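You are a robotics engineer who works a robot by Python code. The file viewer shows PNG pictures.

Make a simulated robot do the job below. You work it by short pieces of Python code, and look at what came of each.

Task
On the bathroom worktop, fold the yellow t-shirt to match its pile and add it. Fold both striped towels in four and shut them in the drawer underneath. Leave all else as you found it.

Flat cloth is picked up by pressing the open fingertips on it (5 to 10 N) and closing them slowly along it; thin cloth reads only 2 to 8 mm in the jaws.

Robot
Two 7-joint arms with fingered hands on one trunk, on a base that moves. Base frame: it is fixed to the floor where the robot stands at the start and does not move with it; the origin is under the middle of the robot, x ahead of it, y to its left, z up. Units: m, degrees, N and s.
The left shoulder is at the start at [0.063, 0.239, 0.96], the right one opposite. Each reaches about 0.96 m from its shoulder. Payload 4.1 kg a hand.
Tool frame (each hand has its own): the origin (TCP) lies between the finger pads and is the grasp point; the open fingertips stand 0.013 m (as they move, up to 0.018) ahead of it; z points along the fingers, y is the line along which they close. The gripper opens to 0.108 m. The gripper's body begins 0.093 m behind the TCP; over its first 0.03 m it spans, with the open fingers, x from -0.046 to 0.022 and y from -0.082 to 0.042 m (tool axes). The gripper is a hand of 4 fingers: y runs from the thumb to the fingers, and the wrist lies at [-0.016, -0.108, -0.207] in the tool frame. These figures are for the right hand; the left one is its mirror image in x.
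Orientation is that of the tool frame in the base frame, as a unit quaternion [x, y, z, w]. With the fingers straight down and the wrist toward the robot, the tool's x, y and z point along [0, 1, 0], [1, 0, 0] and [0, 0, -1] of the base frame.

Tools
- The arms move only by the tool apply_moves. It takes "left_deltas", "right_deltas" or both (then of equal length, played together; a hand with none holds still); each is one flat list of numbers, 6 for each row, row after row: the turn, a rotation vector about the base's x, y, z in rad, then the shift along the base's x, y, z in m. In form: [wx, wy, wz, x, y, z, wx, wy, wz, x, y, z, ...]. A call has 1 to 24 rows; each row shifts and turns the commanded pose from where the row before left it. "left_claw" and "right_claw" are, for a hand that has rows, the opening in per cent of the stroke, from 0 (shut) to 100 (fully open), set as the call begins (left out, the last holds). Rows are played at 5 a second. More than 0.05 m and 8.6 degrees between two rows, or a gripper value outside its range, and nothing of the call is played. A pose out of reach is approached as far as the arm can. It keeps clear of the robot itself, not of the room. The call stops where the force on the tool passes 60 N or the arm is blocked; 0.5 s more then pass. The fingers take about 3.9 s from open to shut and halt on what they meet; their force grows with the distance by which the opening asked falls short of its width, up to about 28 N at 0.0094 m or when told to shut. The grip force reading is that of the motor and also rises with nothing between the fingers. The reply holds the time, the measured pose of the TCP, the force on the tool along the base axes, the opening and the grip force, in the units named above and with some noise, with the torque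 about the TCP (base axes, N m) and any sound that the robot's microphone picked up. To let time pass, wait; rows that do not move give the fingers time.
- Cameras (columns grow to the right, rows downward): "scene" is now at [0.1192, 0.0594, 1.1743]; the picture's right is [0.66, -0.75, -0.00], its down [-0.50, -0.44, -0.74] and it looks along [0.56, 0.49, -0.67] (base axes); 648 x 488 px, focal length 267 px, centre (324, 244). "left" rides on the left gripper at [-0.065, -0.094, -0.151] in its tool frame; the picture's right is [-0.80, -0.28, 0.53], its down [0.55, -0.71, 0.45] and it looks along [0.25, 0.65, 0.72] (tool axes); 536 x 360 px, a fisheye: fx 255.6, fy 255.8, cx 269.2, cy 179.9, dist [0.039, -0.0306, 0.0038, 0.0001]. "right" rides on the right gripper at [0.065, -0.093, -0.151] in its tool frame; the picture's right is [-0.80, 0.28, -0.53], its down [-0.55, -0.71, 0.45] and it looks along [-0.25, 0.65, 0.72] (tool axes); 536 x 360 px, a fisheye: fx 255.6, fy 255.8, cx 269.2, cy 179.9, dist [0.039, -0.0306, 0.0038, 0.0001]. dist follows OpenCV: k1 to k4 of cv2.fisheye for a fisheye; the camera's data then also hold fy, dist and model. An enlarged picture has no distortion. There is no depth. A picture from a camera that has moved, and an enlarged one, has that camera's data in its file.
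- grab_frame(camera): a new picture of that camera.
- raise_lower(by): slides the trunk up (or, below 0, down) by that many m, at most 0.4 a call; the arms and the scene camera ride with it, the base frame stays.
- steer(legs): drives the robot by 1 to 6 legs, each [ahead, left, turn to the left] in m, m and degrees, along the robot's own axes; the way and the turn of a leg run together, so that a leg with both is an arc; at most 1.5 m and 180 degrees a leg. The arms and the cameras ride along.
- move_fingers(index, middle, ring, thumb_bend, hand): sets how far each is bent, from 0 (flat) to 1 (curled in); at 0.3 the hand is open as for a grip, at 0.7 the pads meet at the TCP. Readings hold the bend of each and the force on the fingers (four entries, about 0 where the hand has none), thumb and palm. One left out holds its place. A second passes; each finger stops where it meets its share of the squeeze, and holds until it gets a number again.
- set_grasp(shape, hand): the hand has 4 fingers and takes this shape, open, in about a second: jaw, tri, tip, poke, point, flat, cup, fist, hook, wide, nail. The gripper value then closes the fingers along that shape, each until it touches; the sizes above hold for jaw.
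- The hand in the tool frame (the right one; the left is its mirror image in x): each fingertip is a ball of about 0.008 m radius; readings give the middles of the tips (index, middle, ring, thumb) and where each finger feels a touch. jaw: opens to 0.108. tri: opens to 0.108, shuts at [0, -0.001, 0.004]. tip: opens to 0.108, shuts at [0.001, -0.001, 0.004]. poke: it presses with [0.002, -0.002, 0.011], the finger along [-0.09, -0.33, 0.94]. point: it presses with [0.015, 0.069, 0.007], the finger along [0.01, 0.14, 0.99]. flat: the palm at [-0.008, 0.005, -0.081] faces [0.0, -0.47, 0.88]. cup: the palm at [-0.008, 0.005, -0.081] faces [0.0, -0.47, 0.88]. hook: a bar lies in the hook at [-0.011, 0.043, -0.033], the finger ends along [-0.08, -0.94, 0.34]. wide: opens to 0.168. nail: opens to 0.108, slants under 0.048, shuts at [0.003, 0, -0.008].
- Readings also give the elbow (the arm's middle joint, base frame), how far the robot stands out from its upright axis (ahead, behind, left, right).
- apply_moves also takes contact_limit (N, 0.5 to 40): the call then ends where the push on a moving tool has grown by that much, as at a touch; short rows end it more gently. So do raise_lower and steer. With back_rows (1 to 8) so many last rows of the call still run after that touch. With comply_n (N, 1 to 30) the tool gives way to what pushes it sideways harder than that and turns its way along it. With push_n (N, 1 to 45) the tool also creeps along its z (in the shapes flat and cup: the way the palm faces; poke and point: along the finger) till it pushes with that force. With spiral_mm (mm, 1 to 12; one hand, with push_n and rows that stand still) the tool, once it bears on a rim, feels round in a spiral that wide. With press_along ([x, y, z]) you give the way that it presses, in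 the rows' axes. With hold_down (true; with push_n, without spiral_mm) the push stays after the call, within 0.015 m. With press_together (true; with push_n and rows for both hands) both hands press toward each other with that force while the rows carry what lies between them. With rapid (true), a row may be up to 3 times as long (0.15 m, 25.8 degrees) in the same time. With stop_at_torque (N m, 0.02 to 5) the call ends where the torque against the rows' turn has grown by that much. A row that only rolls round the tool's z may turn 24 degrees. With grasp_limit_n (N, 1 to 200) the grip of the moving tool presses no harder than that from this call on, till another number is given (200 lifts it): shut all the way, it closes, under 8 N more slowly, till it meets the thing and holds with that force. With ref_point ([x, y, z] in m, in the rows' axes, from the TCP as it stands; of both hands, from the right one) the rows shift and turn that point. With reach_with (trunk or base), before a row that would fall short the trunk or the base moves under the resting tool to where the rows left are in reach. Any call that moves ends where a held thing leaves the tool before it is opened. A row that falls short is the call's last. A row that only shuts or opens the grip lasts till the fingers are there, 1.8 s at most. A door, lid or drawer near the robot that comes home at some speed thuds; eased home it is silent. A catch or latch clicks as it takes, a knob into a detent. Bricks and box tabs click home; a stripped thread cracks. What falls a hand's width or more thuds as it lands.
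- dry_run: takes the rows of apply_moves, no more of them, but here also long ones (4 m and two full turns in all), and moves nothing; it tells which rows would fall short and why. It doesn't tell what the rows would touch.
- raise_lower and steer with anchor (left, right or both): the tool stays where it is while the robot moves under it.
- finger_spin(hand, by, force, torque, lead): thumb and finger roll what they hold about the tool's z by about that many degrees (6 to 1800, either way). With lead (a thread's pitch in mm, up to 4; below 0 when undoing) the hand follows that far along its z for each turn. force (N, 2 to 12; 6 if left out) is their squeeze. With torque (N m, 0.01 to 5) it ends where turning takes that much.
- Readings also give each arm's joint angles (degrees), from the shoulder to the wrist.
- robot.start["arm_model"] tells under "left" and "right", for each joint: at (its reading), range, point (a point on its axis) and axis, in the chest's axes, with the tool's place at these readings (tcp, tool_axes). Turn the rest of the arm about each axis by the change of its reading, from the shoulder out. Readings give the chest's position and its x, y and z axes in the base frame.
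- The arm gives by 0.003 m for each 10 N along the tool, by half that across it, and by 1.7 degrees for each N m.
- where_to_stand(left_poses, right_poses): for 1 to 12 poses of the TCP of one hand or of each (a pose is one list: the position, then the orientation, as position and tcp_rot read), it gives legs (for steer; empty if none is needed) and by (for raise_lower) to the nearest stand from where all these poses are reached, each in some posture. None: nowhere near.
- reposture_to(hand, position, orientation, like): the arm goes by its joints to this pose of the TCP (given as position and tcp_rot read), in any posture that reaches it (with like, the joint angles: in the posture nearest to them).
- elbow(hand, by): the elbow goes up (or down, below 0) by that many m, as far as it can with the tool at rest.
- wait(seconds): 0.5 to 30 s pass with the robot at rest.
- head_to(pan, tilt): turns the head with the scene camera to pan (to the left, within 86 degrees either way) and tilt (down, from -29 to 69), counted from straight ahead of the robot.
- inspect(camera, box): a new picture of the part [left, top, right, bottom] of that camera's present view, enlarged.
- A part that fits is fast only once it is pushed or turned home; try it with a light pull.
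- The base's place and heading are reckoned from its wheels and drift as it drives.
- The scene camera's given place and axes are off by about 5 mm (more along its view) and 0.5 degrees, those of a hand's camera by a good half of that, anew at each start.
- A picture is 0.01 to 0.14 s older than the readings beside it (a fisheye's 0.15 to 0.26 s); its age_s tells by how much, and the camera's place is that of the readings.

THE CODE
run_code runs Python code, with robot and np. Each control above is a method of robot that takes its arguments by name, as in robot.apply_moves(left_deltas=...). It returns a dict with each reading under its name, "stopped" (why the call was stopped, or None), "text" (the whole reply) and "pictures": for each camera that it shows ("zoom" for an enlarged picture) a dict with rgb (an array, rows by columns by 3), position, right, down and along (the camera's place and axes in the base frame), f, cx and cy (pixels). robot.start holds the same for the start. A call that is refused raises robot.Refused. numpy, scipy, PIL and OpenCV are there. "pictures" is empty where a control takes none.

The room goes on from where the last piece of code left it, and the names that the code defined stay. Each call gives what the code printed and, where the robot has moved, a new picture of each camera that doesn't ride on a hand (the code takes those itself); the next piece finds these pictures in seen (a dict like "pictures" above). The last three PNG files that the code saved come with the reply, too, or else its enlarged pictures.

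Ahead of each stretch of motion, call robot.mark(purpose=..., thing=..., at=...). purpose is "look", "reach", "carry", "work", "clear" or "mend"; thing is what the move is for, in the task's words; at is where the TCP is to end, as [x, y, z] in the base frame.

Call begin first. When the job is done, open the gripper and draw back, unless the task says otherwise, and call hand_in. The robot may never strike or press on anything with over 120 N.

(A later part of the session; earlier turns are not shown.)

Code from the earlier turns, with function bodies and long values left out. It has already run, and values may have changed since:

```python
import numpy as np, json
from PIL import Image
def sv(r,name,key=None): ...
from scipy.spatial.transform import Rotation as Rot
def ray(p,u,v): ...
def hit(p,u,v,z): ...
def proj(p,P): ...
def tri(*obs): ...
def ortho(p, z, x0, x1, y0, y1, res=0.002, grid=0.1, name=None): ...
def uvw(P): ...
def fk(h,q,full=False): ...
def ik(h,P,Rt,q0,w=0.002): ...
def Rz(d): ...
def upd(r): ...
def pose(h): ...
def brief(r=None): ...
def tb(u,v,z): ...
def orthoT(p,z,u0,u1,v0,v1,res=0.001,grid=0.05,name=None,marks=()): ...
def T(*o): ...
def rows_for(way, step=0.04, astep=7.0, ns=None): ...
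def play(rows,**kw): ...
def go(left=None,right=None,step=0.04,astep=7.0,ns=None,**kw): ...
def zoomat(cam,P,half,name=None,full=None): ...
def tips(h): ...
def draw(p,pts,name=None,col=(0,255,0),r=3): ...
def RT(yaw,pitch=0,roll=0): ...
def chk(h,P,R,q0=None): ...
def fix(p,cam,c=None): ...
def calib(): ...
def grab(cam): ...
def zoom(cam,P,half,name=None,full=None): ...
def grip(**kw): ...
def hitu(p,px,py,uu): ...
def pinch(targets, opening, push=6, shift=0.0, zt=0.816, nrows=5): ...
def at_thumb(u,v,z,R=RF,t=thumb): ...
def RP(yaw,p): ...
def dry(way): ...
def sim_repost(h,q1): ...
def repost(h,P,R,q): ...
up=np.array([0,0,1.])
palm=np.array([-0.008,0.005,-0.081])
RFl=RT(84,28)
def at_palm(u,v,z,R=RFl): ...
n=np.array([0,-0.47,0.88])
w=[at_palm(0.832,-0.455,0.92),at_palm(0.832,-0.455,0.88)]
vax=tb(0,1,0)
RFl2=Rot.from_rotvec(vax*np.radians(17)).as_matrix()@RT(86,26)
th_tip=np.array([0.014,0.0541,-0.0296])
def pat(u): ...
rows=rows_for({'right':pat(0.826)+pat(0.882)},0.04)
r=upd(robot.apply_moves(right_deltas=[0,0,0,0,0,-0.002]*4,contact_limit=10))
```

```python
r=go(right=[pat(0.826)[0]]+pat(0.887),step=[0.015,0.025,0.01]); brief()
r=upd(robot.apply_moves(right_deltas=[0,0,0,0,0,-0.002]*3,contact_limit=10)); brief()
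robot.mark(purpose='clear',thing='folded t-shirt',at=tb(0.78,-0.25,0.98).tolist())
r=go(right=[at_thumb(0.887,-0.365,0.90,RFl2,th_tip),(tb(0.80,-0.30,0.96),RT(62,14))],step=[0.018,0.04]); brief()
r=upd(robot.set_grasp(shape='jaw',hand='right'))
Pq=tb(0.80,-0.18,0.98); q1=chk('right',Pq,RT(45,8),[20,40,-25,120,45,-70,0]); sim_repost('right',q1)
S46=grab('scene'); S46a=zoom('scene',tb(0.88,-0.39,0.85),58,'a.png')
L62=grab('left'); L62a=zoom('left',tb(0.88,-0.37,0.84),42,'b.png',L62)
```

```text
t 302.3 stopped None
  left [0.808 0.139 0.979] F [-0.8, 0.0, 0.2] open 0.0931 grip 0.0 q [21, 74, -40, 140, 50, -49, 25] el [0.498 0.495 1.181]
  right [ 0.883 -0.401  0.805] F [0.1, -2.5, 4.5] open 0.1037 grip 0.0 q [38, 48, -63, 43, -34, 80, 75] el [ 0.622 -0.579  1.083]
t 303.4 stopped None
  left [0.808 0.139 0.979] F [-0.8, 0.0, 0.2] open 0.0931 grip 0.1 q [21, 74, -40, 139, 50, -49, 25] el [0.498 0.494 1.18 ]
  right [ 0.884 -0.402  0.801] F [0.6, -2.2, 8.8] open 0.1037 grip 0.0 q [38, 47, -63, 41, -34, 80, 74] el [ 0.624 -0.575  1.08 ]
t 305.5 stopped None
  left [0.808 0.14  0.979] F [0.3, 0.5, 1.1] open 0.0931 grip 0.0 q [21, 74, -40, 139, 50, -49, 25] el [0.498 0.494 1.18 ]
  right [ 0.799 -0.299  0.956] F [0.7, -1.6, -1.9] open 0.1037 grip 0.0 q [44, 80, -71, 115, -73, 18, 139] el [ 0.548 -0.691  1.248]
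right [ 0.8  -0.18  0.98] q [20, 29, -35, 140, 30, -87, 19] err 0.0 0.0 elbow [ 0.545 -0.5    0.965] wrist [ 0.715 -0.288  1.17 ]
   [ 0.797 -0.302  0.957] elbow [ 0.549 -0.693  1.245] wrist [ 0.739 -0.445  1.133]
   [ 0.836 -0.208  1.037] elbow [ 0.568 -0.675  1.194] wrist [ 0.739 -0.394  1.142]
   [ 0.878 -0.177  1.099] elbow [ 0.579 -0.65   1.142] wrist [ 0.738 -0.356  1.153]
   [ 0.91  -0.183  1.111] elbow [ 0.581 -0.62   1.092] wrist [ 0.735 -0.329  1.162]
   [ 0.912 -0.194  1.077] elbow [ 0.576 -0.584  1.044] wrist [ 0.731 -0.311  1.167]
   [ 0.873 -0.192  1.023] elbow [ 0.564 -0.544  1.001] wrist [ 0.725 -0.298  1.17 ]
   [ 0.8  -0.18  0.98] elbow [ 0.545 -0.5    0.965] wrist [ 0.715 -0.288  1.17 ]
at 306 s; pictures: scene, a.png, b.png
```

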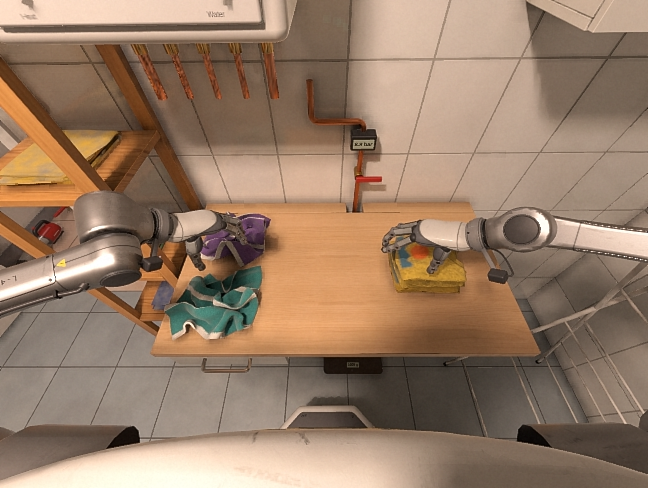

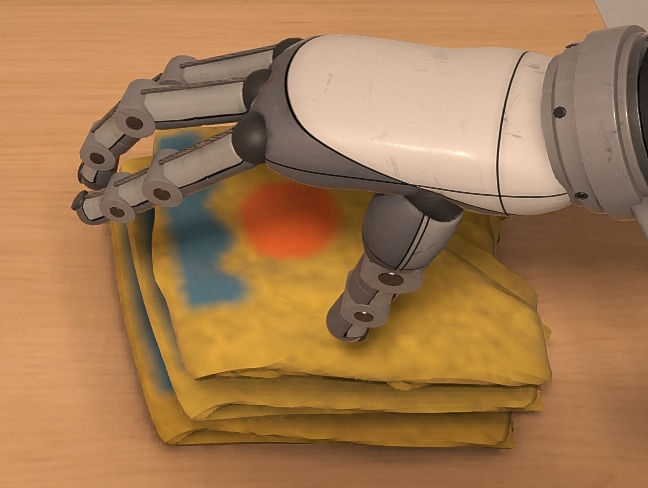

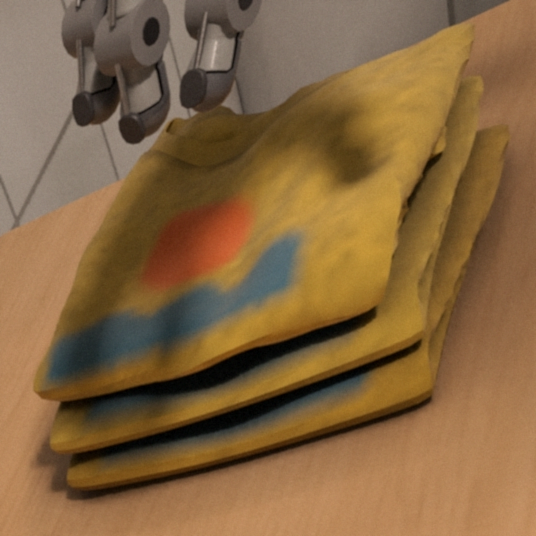

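```python
Pq=tb(0.84,-0.14,0.98); q1=chk('right',Pq,RT(60,12),[25,35,-25,120,55,-70,-10])
robot.mark(purpose='reach',thing='teal striped towel',at=Pq.tolist())
r=repost('right',Pq,RT(60,12),q1); brief()
S47=grab('scene'); S47a=zoom('scene',tb(0.78,0.21,0.82),62,'a.png')
L63=grab('left'); Image.fromarray(L63['rgb']).save('b.png')
R63=grab('right'); R63a=zoom('right',tb(0.78,0.21,0.82),70,'c.png',R63)
```

```text
right [ 0.84 -0.14  0.98] q [25, 27, -32, 130, 44, -78, 3] err 0.0 0.0 elbow [ 0.58  -0.486  0.977] wrist [ 0.78  -0.277  1.16 ]
t 309.5 stopped None
  left [0.808 0.14  0.979] F [0.6, 0.1, 0.7] open 0.0931 grip 0.0 q [21, 74, -40, 139, 50, -49, 25] el [0.498 0.494 1.181]
  right [ 0.84  -0.139  0.98 ] F [1.2, -0.5, -0.1] open 0.1058 grip 0.0 q [25, 28, -33, 131, 44, -77, 5] el [ 0.58  -0.492  0.982]
at 310 s; pictures: scene, a.png, b.png, c.png
```

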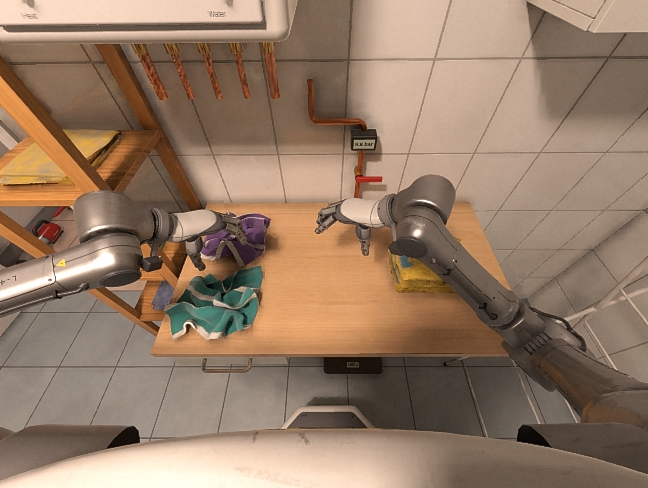

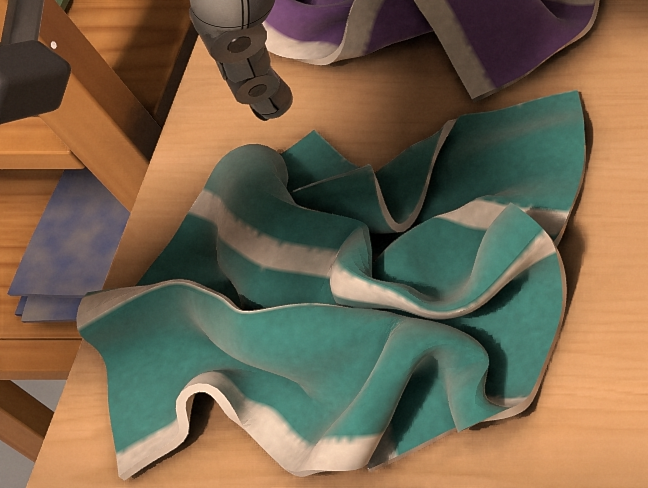

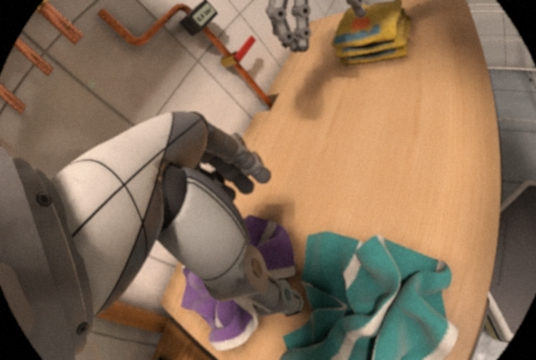

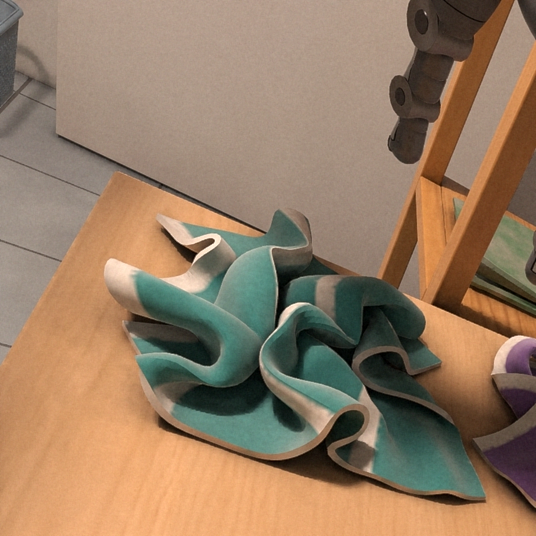

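```python
print('C1',T((S47a,580,92),(R63a,486,499)),'C2',T((S47a,316,130),(R63a,441,364)),'C3',T((S47a,122,478),(R63a,157,216)),'C4?',T((S47a,369,467),(R63a,123,322)),'x',T((S47a,458,431),(R63a,138,358)))
print('far edge pts',T((S47a,452,121),(R63a,443,415)),T((S47a,400,229),(R63a,358,365)),T((S47a,372,166),(R63a,400,348)))
S47b=zoom('scene',tb(0.85,0.2,0.82),36,'a.png'); S47c=zoom('scene',tb(0.72,0.17,0.82),36,'b.png')
L63a=fix(sv(robot.inspect(camera='left',box=[270,215,470,360]),'c.png'),'left')
```

```text
C1 (array([0.887, 0.095, 0.802]), [0.0006, 0.0006]) C2 (array([0.862, 0.243, 0.801]), [0.0003, 0.0003]) C3 (array([0.665, 0.286, 0.805]), [0.0004, 0.0004]) C4? (array([0.67 , 0.168, 0.802]), [0.0003, 0.0003]) x (array([0.683, 0.123, 0.816]), [0.0004, 0.0004])
far edge pts (array([0.856, 0.16 , 0.816]), [0.0023, 0.0023]) (array([0.791, 0.174, 0.822]), [0.0018, 0.0018]) (array([0.816, 0.189, 0.839]), [0.0008, 0.0008])
at 310 s; pictures: a.png, b.png, c.png
```

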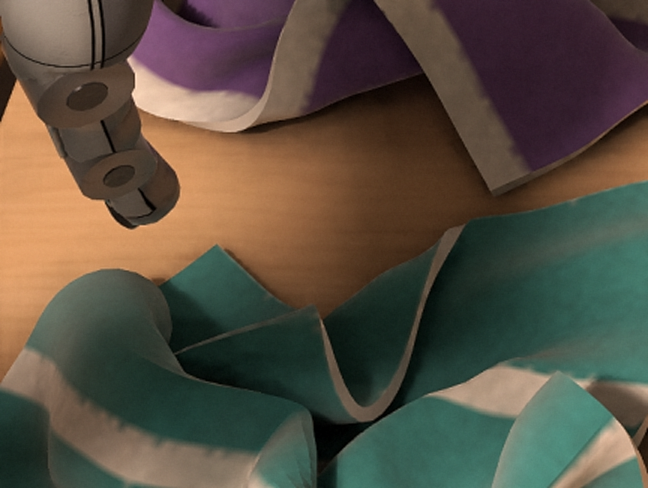

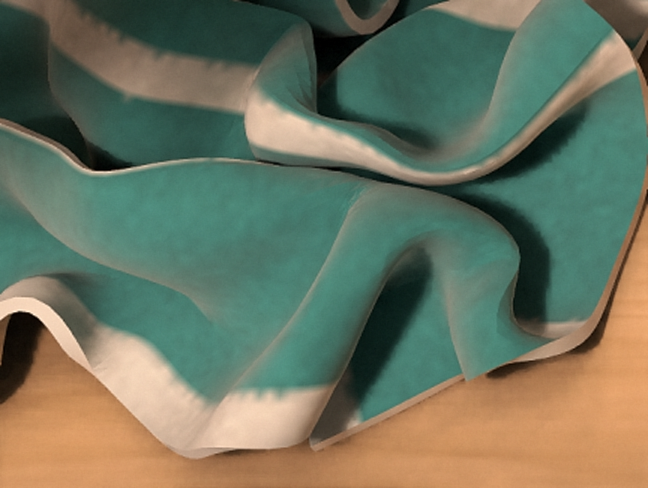

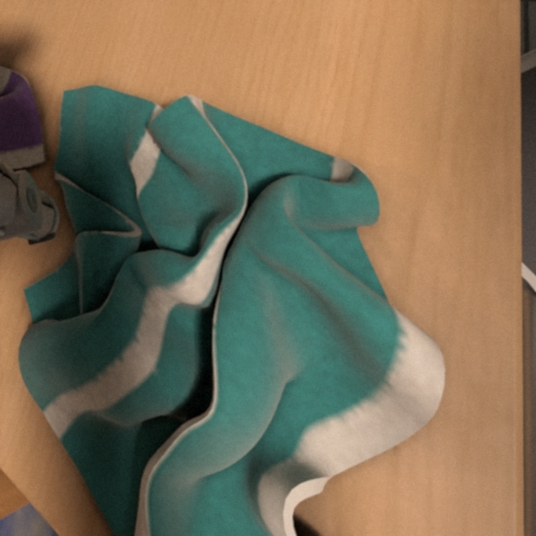

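```python
print('purple corner',uvw(hit(S47a,472,99,0.803)),uvw(hit(S47a,560,55,0.805)))
G=tb(0.852,0.121,0.818); RG=RT(20,2); chk('right',G,RG)
robot.mark(purpose='reach',thing='teal striped towel, far right corner',at=G.tolist())
way={'right':[(tb(0.845,0.06,0.90),RT(32,4)),(G+up*0.03,RG)],'left':[(tb(0.79,0.25,0.99),RT(-35,5)),(tb(0.79,0.29,0.99),RT(-30,5))]}
rows=rows_for(way,[0.045,0.03]); print(robot.dry_run(**{h+'_deltas':rows[h].ravel().tolist() for h in rows})['text'])
r=play(rows,right_claw=41); brief()
R64=grab('right'); R64a=zoom('right',G,70,None,R64); tp=tips('right'); tp[:,2]=0.805; draw(R64a,tp,'a.png',r=8); print([uvw(t) for t in tp])
```

```text
purple corner [0.881 0.157 0.803] [0.91  0.11  0.805]
right [0.852 0.121 0.818] q [32, -11, -60, 77, -9, -75, 54] err 0.0 0.0 elbow [ 0.583 -0.222  0.967] wrist [0.749 0.066 1.021]
every row is in reach
left fingertips at the last pose, as now bent (base frame): [[0.64, 0.591, 0.991], [0.642, 0.608, 0.991], [0.643, 0.625, 0.995], [0.534, 0.613, 0.983]]
right fingertips at the last pose, as now bent (base frame): [[0.753, 0.526, 0.846], [0.767, 0.514, 0.846], [0.78, 0.501, 0.85], [0.679, 0.428, 0.844]]
t 311.7 stopped None
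  left [0.79  0.289 0.991] F [0.4, 0.0, 0.4] open 0.0931 grip 0.0 q [-5, 97, -23, 135, 50, -26, 34] el [0.408 0.521 1.313]
  right [0.852 0.119 0.848] F [-1.9, -0.5, -0.6] open 0.0437 grip 0.1 q [43, -3, -70, 84, 3, -80, 66] el [ 0.646 -0.256  1.001]
[array([0.877, 0.137, 0.805]), array([0.884, 0.12 , 0.805]), array([0.89 , 0.103, 0.805]), array([0.824, 0.107, 0.805])]
at 312 s; pictures: scene, a.png
```

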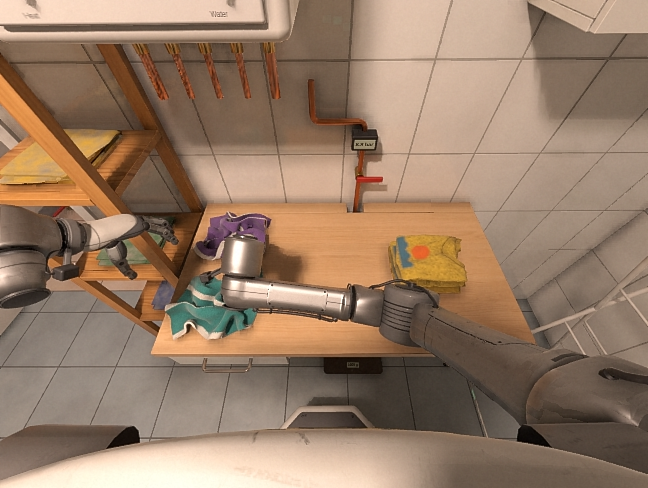

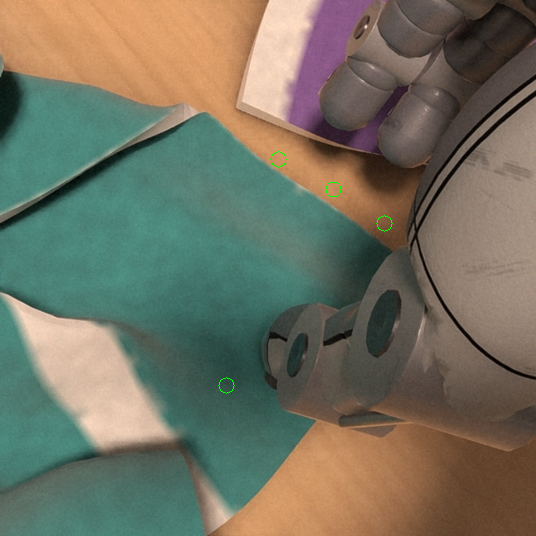

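```python
G=tb(0.853,0.123,0.818)
r=pinch({'right':(G,RT(20,-2.5))},41,shift=-0.008,push=8,zt=0.819,nrows=7)
R65a=zoom('right',pose('right')[0],70,'a.png')
robot.mark(purpose='work',thing='teal striped towel, open it out',at=tb(0.85,-0.02,0.86).tolist())
r=go(right=[(tb(0.845,0.11,0.845),RT(20,0)),(tb(0.85,-0.02,0.86),RT(30,3))],step=[0.012,0.02]); brief()
S48=grab('scene'); S48a=zoom('scene',tb(0.78,0.16,0.82),72,'b.png')
L66=grab('left'); Image.fromarray(L66['rgb']).save('c.png')
```

```text
t 316.1 stopped None
  left [0.789 0.29  0.99 ] F [0.4, 0.4, 0.0] open 0.0931 grip 0.1 q [-5, 97, -24, 135, 50, -26, 34] el [0.407 0.521 1.312]
  right [0.846 0.122 0.814] F [0.4, -1.1, 6.9] open 0.0016 grip 24.8 q [46, -3, -74, 80, 10, -77, 70] el [ 0.658 -0.254  1.012]
right [[0.0087, 0.0012, 0.0044], [-0.0088, 0.0027, 0.0053], [-0.0278, 0.002, 0.0001], [-0.0013, -0.0201, 0.0037]]
t 319.1 stopped None
  left [0.789 0.289 0.99 ] F [-0.6, -0.1, 0.5] open 0.0931 grip 0.1 q [-5, 97, -23, 135, 50, -26, 34] el [0.407 0.521 1.313]
  right [ 0.85  -0.021  0.857] F [-0.5, 0.4, -1.6] open 0.0 grip 27.8 q [42, 22, -74, 109, 11, -74, 62] el [ 0.666 -0.421  1.019]
at 319 s; pictures: scene, a.png, b.png, c.png
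```

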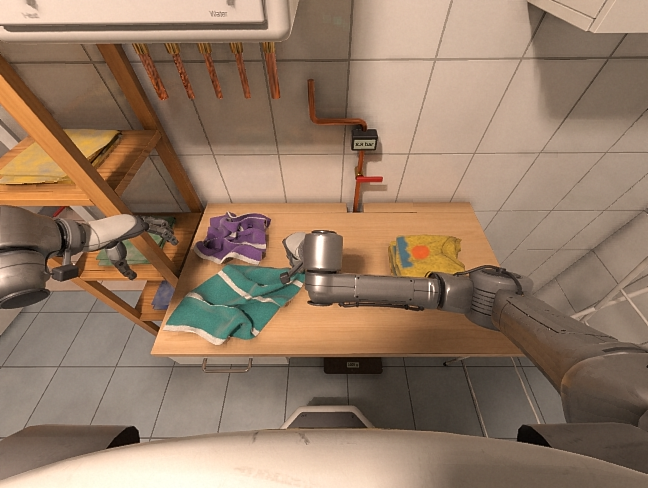

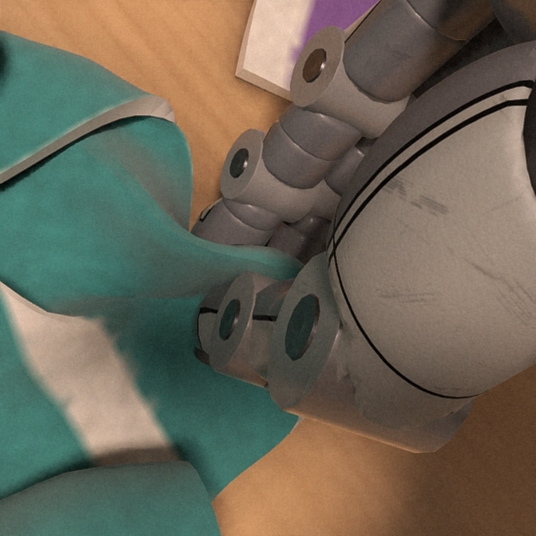

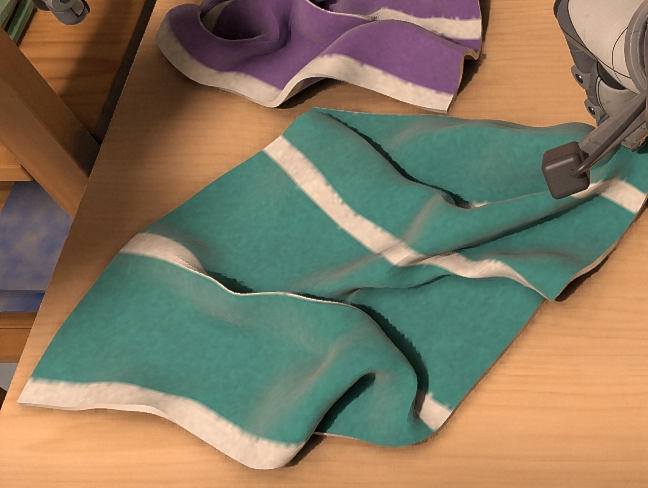

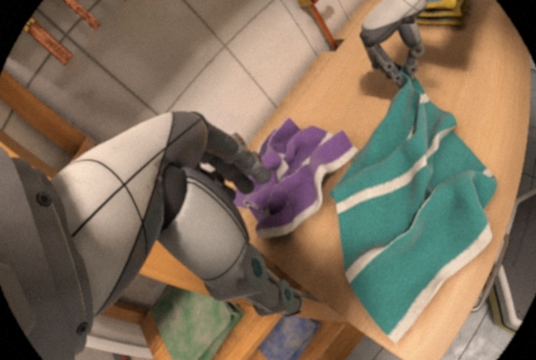

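```python
L66a=zoom('left',tb(0.84,0.19,0.81),70,'a.png',L66)
for nme,p in dict(C2=(314,107),e1=(380,113),e2=(450,116),l1=(263,148),l2=(120,250),C3=(20,403),pc=(448,111),pe=(276,107)).items(): print(nme,uvw(hit(S48a,*p,0.804)))
orthoT(S48a,0.804,0.62,0.95,0.0,0.38,res=0.0006,grid=0.05,name='b.png');
```

```text
C2 [0.892 0.195 0.804]
e1 [0.887 0.15  0.804]
e2 [0.884 0.102 0.804]
l1 [0.86  0.222 0.804]
l2 [0.787 0.294 0.804]
C3 [0.691 0.321 0.804]
pc [0.888 0.104 0.804]
pe [0.892 0.221 0.804]
at 319 s; pictures: a.png, b.png
```

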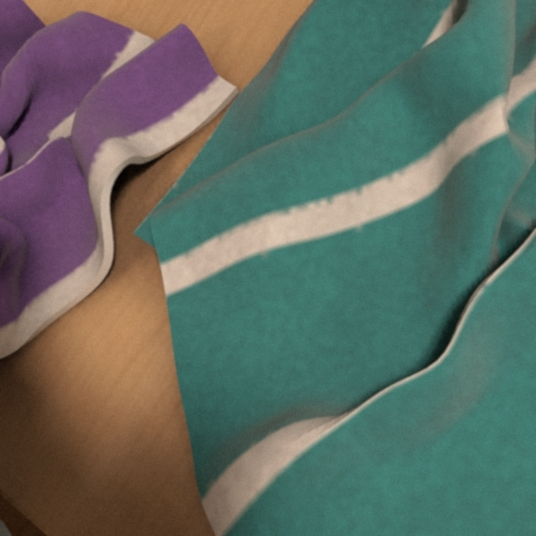

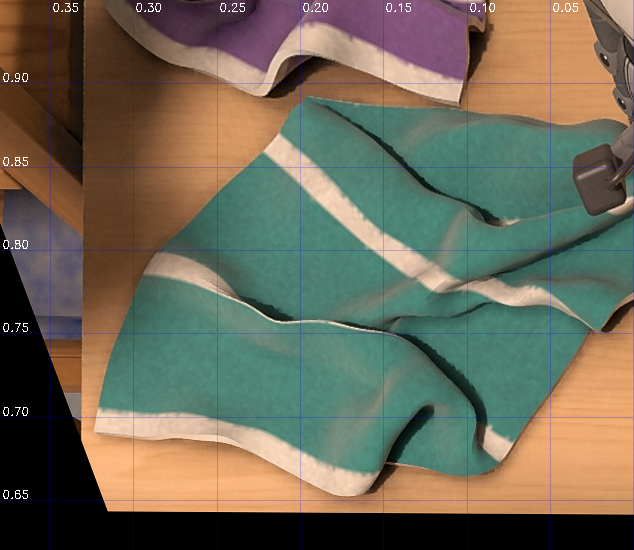

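```python
chk('right',tb(0.84,-0.10,1.16),RT(50,35))
robot.mark(purpose='work',thing='teal striped towel, lift by a corner',at=tb(0.84,-0.10,1.16).tolist())
r=go(right=[(tb(0.85,-0.05,0.98),RT(38,15)),(tb(0.84,-0.10,1.16),RT(48,35))],step=0.03); brief()
S49=grab('scene'); S49a=zoom('scene',tb(0.82,0.02,0.93),120,'a.png')
L67=grab('left'); Image.fromarray(L67['rgb']).save('b.png')
R67=grab('right'); Image.fromarray(R67['rgb']).save('c.png')
```

```text
right [ 0.84 -0.1   1.16] q [48, 50, -54, 142, 20, -53, 54] err 0.0 0.0 elbow [ 0.663 -0.579  1.14 ] wrist [ 0.719 -0.269  1.267]
t 322.2 stopped None
  left [0.789 0.29  0.99 ] F [-0.6, 0.1, 0.7] open 0.0931 grip 0.0 q [-5, 97, -24, 135, 50, -26, 34] el [0.407 0.521 1.313]
  right [ 0.841 -0.1    1.161] F [0.6, -2.7, -1.7] open 0.0 grip 27.8 q [48, 49, -54, 143, 18, -57, 56] el [ 0.665 -0.575  1.136]
at 326 s; pictures: scene, a.png, b.png, c.png
```

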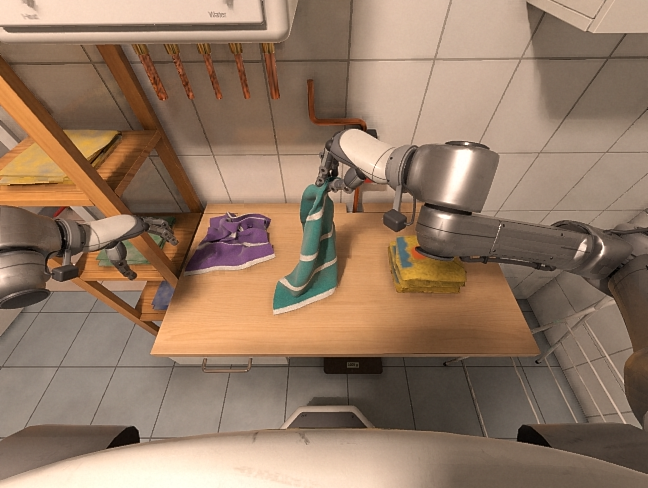

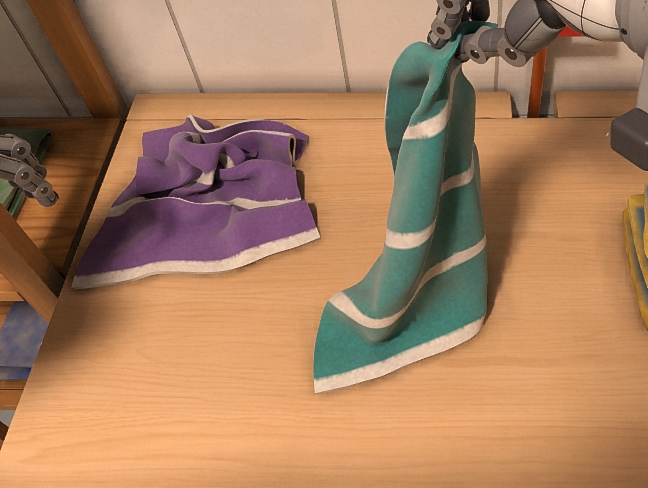

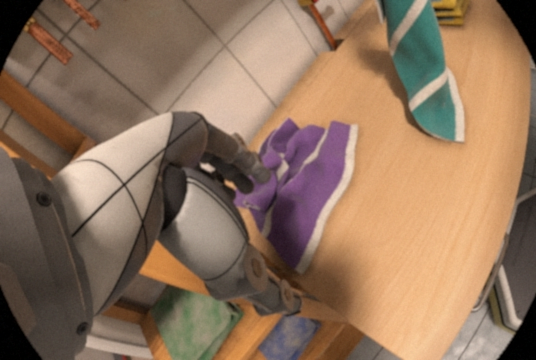

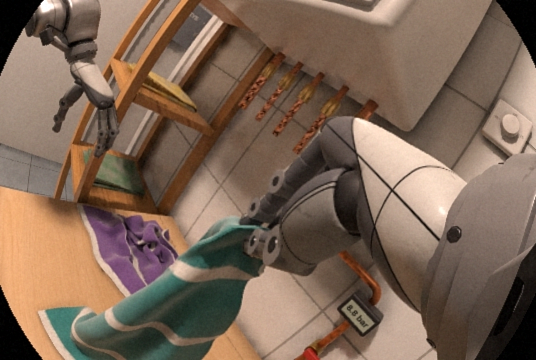

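```python
S49b=zoom('scene',tb(0.87,-0.07,1.0),60,'a.png')
L67a=fix(sv(robot.inspect(camera='left',box=[350,0,480,150]),'b.png'),'left')
R67a=fix(sv(robot.inspect(camera='right',box=[30,200,290,360]),'c.png'),'right')
```

```text
at 326 s; pictures: a.png, b.png, c.png
```

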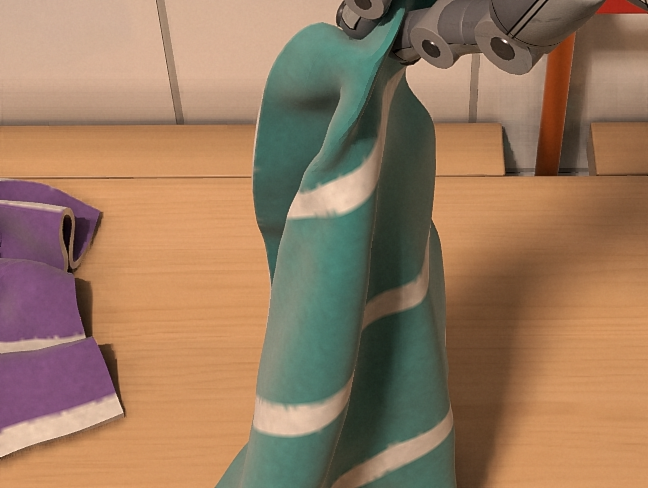

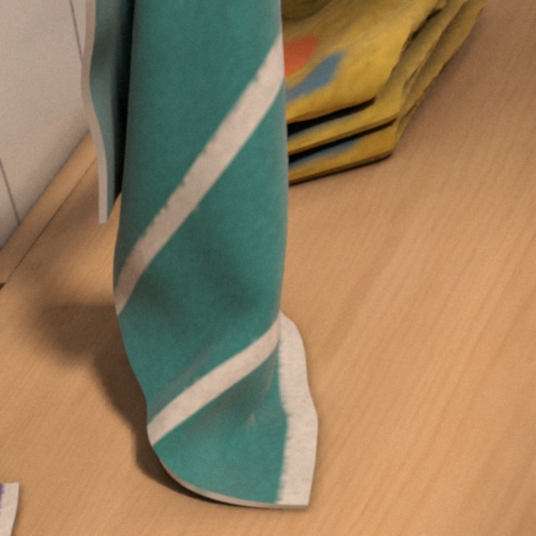

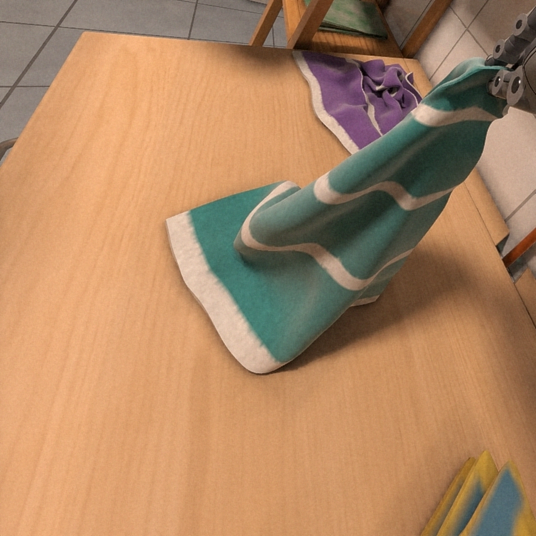

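```python
for px in [(103,222),(98,150),(84,100),(90,5),(120,195)]:
    o,d=ray(L67a,*px); out=[]
    for vv in(-0.02,-0.04,-0.06,-0.08,-0.10):
        n_=tb(0,1,0); P=o+d*(vv-o@n_)/(d@n_); out.append((uvw(P).tolist(),proj(S49b,P)[0].round().tolist()))
    print(px,out)
print('C3',uvw(hit(S49a,314,392,0.804)))
```

```text
(103, 222) [([0.85, -0.02, 0.961], [219.0, 337.0]), ([0.862, -0.04, 0.95], [266.0, 330.0]), ([0.875, -0.06, 0.939], [310.0, 324.0]), ([0.887, -0.08, 0.928], [352.0, 319.0]), ([0.899, -0.1, 0.917], [392.0, 313.0])]
(98, 150) [([0.845, -0.02, 0.998], [210.0, 294.0]), ([0.857, -0.04, 0.989], [259.0, 286.0]), ([0.869, -0.06, 0.981], [305.0, 278.0]), ([0.881, -0.08, 0.972], [350.0, 270.0]), ([0.893, -0.1, 0.963], [392.0, 262.0])]
(84, 100) [([0.847, -0.02, 1.021], [205.0, 255.0]), ([0.859, -0.04, 1.014], [255.0, 245.0]), ([0.871, -0.06, 1.007], [302.0, 235.0]), ([0.883, -0.08, 1.0], [348.0, 225.0]), ([0.895, -0.1, 0.993], [392.0, 216.0])]
(90, 5) [([0.837, -0.02, 1.054], [195.0, 222.0]), ([0.848, -0.04, 1.049], [247.0, 209.0]), ([0.86, -0.06, 1.044], [297.0, 198.0]), ([0.871, -0.08, 1.039], [345.0, 186.0]), ([0.882, -0.1, 1.034], [392.0, 175.0])]
(120, 195) [([0.839, -0.02, 0.973], [215.0, 341.0]), ([0.85, -0.04, 0.963], [262.0, 335.0]), ([0.861, -0.06, 0.952], [308.0, 329.0]), ([0.873, -0.08, 0.942], [351.0, 323.0]), ([0.884, -0.1, 0.932], [393.0, 318.0])]
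C3 [0.731 0.041 0.804]
at 326 s; pictures: none, as the robot has not moved
```

```python
GC=tb(0.874,-0.066,0.967); RC2=RT(0,0,-68); print(RC2[:,2].round(2)); chk('left',GC,RC2)
robot.mark(purpose='reach',thing='teal striped towel, second corner',at=GC.tolist())
way={'left':[(tb(0.85,0.12,1.0),RT(-12,0,-40)),(GC-RC2[:,2]*0.07,RC2)]}
rows=rows_for(way,[0.04,0.03]); print(robot.dry_run(left_deltas=rows['left'].ravel().tolist())['text'])
r=play(rows,left_claw=27); brief()
L68=grab('left'); Image.fromarray(L68['rgb']).save('b.png'); L68a=zoom('left',GC,75,None,L68)
draw(L68a,[GC,tb(0.868,-0.05,0.944)],'a.png',r=6)
S50a=zoom('scene',tb(0.87,-0.04,0.98),60,'c.png')
```

```text
[ 0.4  -0.84 -0.37]
left [ 0.874 -0.066  0.967] q [10, 30, -32, 121, 39, -37, 70] err 0.0 0.0 elbow [0.486 0.311 0.952] wrist [0.766 0.132 1.029]
every row is in reach
left fingertips at the last pose, as now bent (base frame): [[0.84, 0.394, 0.999], [0.838, 0.4, 0.982], [0.833, 0.409, 0.968], [0.741, 0.353, 0.986]]
t 329.0 stopped None
  left [ 0.874 -0.001  0.993] F [-1.3, -0.4, 1.5] open 0.0286 grip 0.0 q [10, 42, -30, 125, 48, -33, 72] el [0.481 0.382 0.996]
  right [ 0.841 -0.1    1.16 ] F [0.6, -1.7, -1.4] open 0.0 grip 27.4 q [48, 49, -54, 143, 18, -57, 56] el [ 0.664 -0.574  1.136]
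at 329 s; pictures: scene, b.png, a.png, c.png
```

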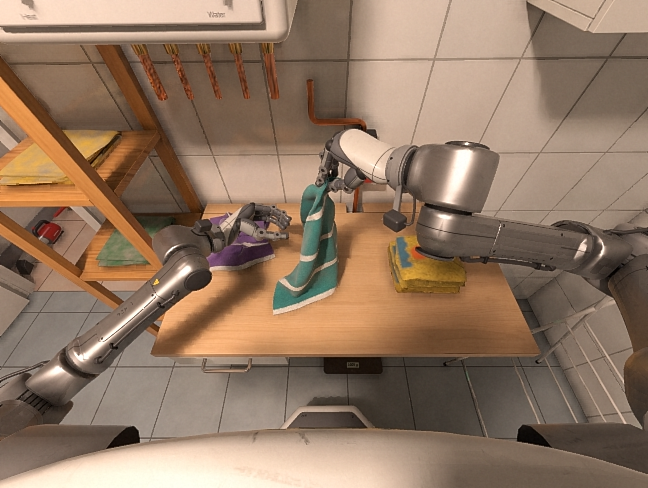

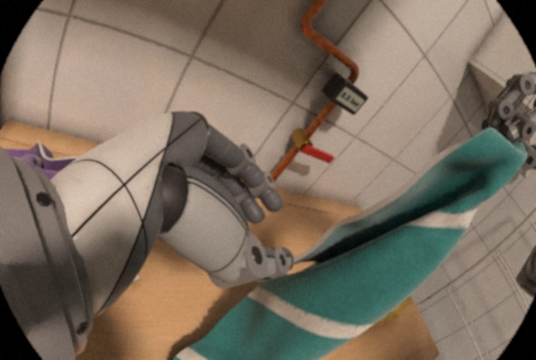

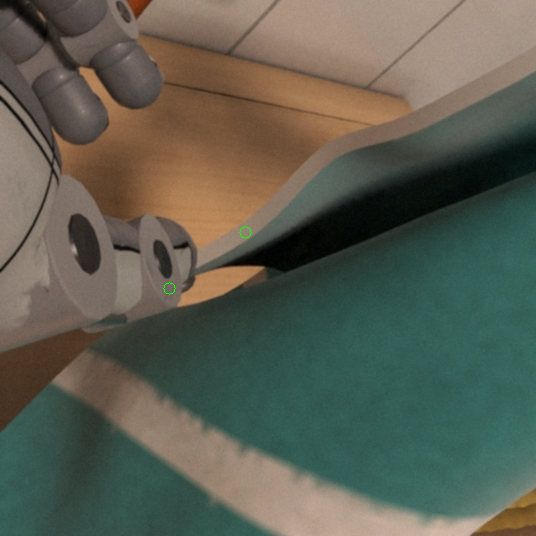

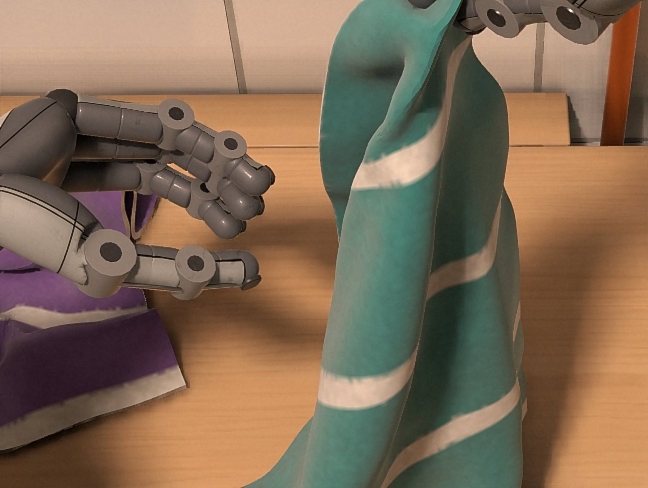

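```python
import inspect
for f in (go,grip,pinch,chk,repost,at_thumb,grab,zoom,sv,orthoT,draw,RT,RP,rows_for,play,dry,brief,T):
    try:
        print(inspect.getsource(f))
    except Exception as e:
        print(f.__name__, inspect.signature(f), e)
brief()
ps=grab('scene'); pl=grab('left'); pr=grab('right')
draw(ps,[GC],'s.png',r=3); draw(pl,[GC],'l.png',r=3); sv(pr,'r.png')
```

```text
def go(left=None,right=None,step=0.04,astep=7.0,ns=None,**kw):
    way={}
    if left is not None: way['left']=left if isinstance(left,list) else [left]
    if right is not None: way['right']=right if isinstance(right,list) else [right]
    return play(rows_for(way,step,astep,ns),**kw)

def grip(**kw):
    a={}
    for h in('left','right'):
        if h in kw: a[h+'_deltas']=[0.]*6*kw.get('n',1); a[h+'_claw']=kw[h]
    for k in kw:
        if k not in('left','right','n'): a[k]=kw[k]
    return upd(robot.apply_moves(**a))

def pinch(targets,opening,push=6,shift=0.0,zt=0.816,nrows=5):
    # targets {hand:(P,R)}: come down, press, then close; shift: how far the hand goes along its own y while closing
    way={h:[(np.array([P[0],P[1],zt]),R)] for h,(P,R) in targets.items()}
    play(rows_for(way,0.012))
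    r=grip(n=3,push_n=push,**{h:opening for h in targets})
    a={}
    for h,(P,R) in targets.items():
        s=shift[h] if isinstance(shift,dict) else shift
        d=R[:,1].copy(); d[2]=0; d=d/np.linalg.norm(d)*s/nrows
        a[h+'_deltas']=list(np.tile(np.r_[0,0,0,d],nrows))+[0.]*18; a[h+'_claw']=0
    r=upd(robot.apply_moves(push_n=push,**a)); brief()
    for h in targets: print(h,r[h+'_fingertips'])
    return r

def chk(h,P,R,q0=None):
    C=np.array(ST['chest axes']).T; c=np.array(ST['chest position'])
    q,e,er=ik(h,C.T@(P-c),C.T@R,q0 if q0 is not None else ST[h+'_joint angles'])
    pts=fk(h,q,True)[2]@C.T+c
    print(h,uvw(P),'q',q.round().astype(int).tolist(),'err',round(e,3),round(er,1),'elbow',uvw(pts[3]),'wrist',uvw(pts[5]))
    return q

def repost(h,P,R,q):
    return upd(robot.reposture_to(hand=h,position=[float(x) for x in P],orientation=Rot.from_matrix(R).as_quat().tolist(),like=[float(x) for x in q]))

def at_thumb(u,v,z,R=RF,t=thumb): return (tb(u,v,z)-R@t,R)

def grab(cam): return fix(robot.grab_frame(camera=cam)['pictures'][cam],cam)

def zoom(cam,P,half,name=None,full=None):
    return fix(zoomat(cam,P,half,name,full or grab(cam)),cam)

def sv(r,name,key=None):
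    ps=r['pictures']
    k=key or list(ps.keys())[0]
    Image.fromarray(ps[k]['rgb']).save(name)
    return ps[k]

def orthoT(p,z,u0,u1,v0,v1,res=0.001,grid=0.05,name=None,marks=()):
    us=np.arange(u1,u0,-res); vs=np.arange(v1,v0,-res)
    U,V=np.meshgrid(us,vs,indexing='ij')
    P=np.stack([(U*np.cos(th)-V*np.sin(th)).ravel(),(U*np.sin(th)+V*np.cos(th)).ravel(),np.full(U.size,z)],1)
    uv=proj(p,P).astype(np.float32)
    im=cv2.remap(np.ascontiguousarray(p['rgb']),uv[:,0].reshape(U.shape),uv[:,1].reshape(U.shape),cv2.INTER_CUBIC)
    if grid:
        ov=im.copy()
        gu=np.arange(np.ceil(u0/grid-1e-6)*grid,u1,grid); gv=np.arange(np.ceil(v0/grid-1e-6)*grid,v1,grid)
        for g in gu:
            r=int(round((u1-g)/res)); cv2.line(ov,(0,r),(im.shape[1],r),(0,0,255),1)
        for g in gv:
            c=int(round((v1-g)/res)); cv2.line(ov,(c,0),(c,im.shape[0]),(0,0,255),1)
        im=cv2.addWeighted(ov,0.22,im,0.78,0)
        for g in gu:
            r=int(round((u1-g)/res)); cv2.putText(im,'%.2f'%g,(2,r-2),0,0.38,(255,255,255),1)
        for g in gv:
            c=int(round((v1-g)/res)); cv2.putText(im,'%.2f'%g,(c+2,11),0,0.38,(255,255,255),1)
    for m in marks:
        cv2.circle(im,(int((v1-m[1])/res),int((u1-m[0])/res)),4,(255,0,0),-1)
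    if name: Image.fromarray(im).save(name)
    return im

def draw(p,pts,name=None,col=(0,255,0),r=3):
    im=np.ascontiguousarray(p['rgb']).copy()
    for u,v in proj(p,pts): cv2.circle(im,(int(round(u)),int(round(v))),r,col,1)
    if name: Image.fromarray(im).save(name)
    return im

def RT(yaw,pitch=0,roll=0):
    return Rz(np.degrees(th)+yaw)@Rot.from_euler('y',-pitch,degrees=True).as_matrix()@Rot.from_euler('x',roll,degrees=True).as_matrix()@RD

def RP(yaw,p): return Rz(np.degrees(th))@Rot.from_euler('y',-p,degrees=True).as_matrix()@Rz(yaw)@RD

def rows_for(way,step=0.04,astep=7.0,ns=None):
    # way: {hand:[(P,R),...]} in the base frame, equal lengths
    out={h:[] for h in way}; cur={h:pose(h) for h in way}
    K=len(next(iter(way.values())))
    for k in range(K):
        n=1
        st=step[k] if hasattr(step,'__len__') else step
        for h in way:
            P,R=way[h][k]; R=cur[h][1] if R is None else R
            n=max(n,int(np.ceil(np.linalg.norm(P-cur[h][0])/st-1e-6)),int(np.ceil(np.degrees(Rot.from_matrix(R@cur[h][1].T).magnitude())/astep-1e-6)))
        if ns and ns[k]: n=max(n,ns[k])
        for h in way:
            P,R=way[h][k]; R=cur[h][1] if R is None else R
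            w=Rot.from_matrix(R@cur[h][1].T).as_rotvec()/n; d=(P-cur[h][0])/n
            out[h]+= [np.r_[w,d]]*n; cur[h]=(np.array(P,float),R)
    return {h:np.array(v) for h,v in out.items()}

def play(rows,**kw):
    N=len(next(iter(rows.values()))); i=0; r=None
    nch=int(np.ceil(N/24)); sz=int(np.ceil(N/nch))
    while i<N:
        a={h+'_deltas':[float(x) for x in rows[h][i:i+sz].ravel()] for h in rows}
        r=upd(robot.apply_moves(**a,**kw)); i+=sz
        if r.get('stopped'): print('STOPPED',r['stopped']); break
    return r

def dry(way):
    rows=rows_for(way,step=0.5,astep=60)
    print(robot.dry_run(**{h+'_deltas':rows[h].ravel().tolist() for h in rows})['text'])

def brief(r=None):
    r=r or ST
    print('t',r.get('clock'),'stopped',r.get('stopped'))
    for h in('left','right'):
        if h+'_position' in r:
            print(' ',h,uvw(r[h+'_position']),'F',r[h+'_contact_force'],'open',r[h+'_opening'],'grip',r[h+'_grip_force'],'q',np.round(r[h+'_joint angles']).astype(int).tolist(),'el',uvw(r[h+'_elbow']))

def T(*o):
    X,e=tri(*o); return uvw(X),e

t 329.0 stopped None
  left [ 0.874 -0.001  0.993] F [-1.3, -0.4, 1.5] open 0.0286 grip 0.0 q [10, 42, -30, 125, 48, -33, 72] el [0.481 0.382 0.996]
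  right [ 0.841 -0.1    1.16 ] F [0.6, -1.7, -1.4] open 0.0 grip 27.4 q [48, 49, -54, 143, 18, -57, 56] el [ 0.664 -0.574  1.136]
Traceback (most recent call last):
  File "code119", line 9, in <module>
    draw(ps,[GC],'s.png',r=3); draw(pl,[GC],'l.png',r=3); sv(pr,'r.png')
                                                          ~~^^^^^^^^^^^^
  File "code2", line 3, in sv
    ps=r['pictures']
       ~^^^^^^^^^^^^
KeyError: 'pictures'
at 329 s; pictures: s.png, l.png
```

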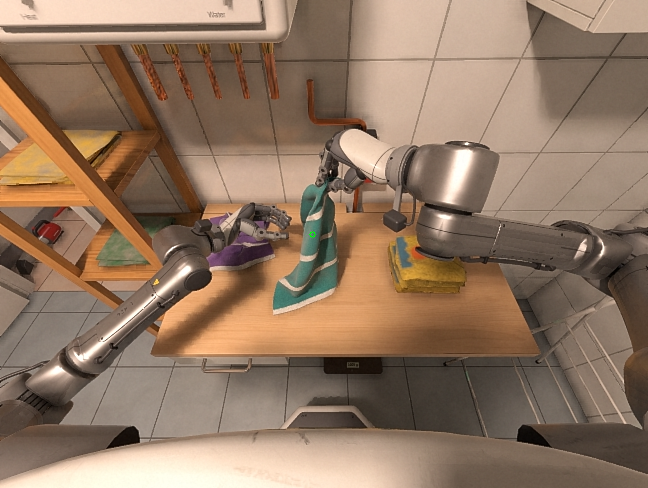

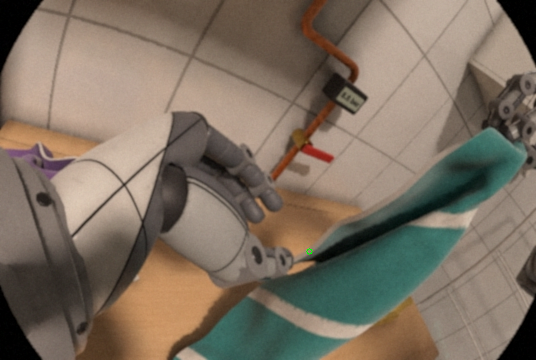

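```python
print(proj(pl,[GC]), uvw(GC), tips('left'))
zl=zoom('left',GC,90); draw(zl,[GC,tb(0.874,-0.071,0.967),tb(0.868,-0.05,0.944)],'zl.png',r=4)
zs=zoom('scene',GC,45); draw(zs,[GC,tb(0.868,-0.05,0.944)],'zs.png',r=4)
```

```text
[[309.39946433 251.35905145]] [ 0.874 -0.066  0.967] [[0.81103466 0.379244   0.99930754]
 [0.80802055 0.38629627 0.98212992]
 [0.80482846 0.39626378 0.96811138]
 [0.76776322 0.36428955 0.99163895]]
at 329 s; pictures: zl.png, zs.png
```

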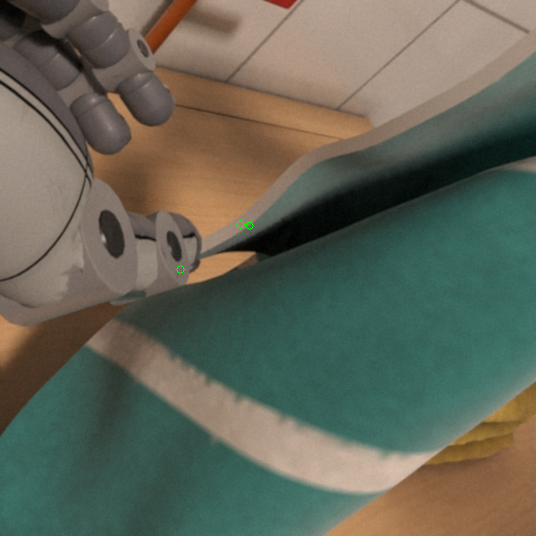

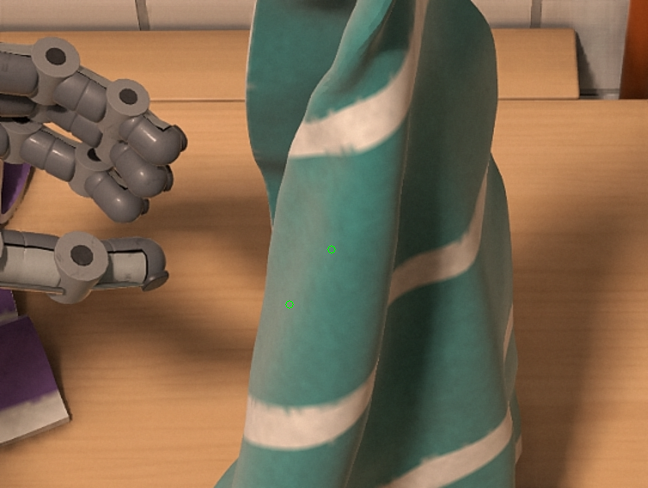

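```python
robot.mark(purpose='reach',thing='second corner of the teal striped towel',at=[float(x) for x in tb(0.874,-0.071,0.965)])
go(left=(tb(0.874,-0.071,0.965),RC2),step=0.018)
brief()
pl=grab('left'); Image.fromarray(pl['rgb']).save('l.png')
zl=zoom('left',pose('left')[0],80); Image.fromarray(zl['rgb']).save('zl.png')
zs=zoom('scene',GC,45); Image.fromarray(zs['rgb']).save('zs.png')
```

```text
t 331.2 stopped None
  left [ 0.875 -0.071  0.965] F [-1.9, -0.3, 1.2] open 0.0286 grip 0.2 q [11, 30, -34, 121, 37, -36, 72] el [0.488 0.314 0.952]
  right [ 0.841 -0.101  1.16 ] F [0.6, -2.0, -1.2] open 0.0 grip 28.0 q [48, 49, -54, 143, 18, -57, 56] el [ 0.664 -0.574  1.136]
at 331 s; pictures: scene, l.png, zl.png, zs.png
```

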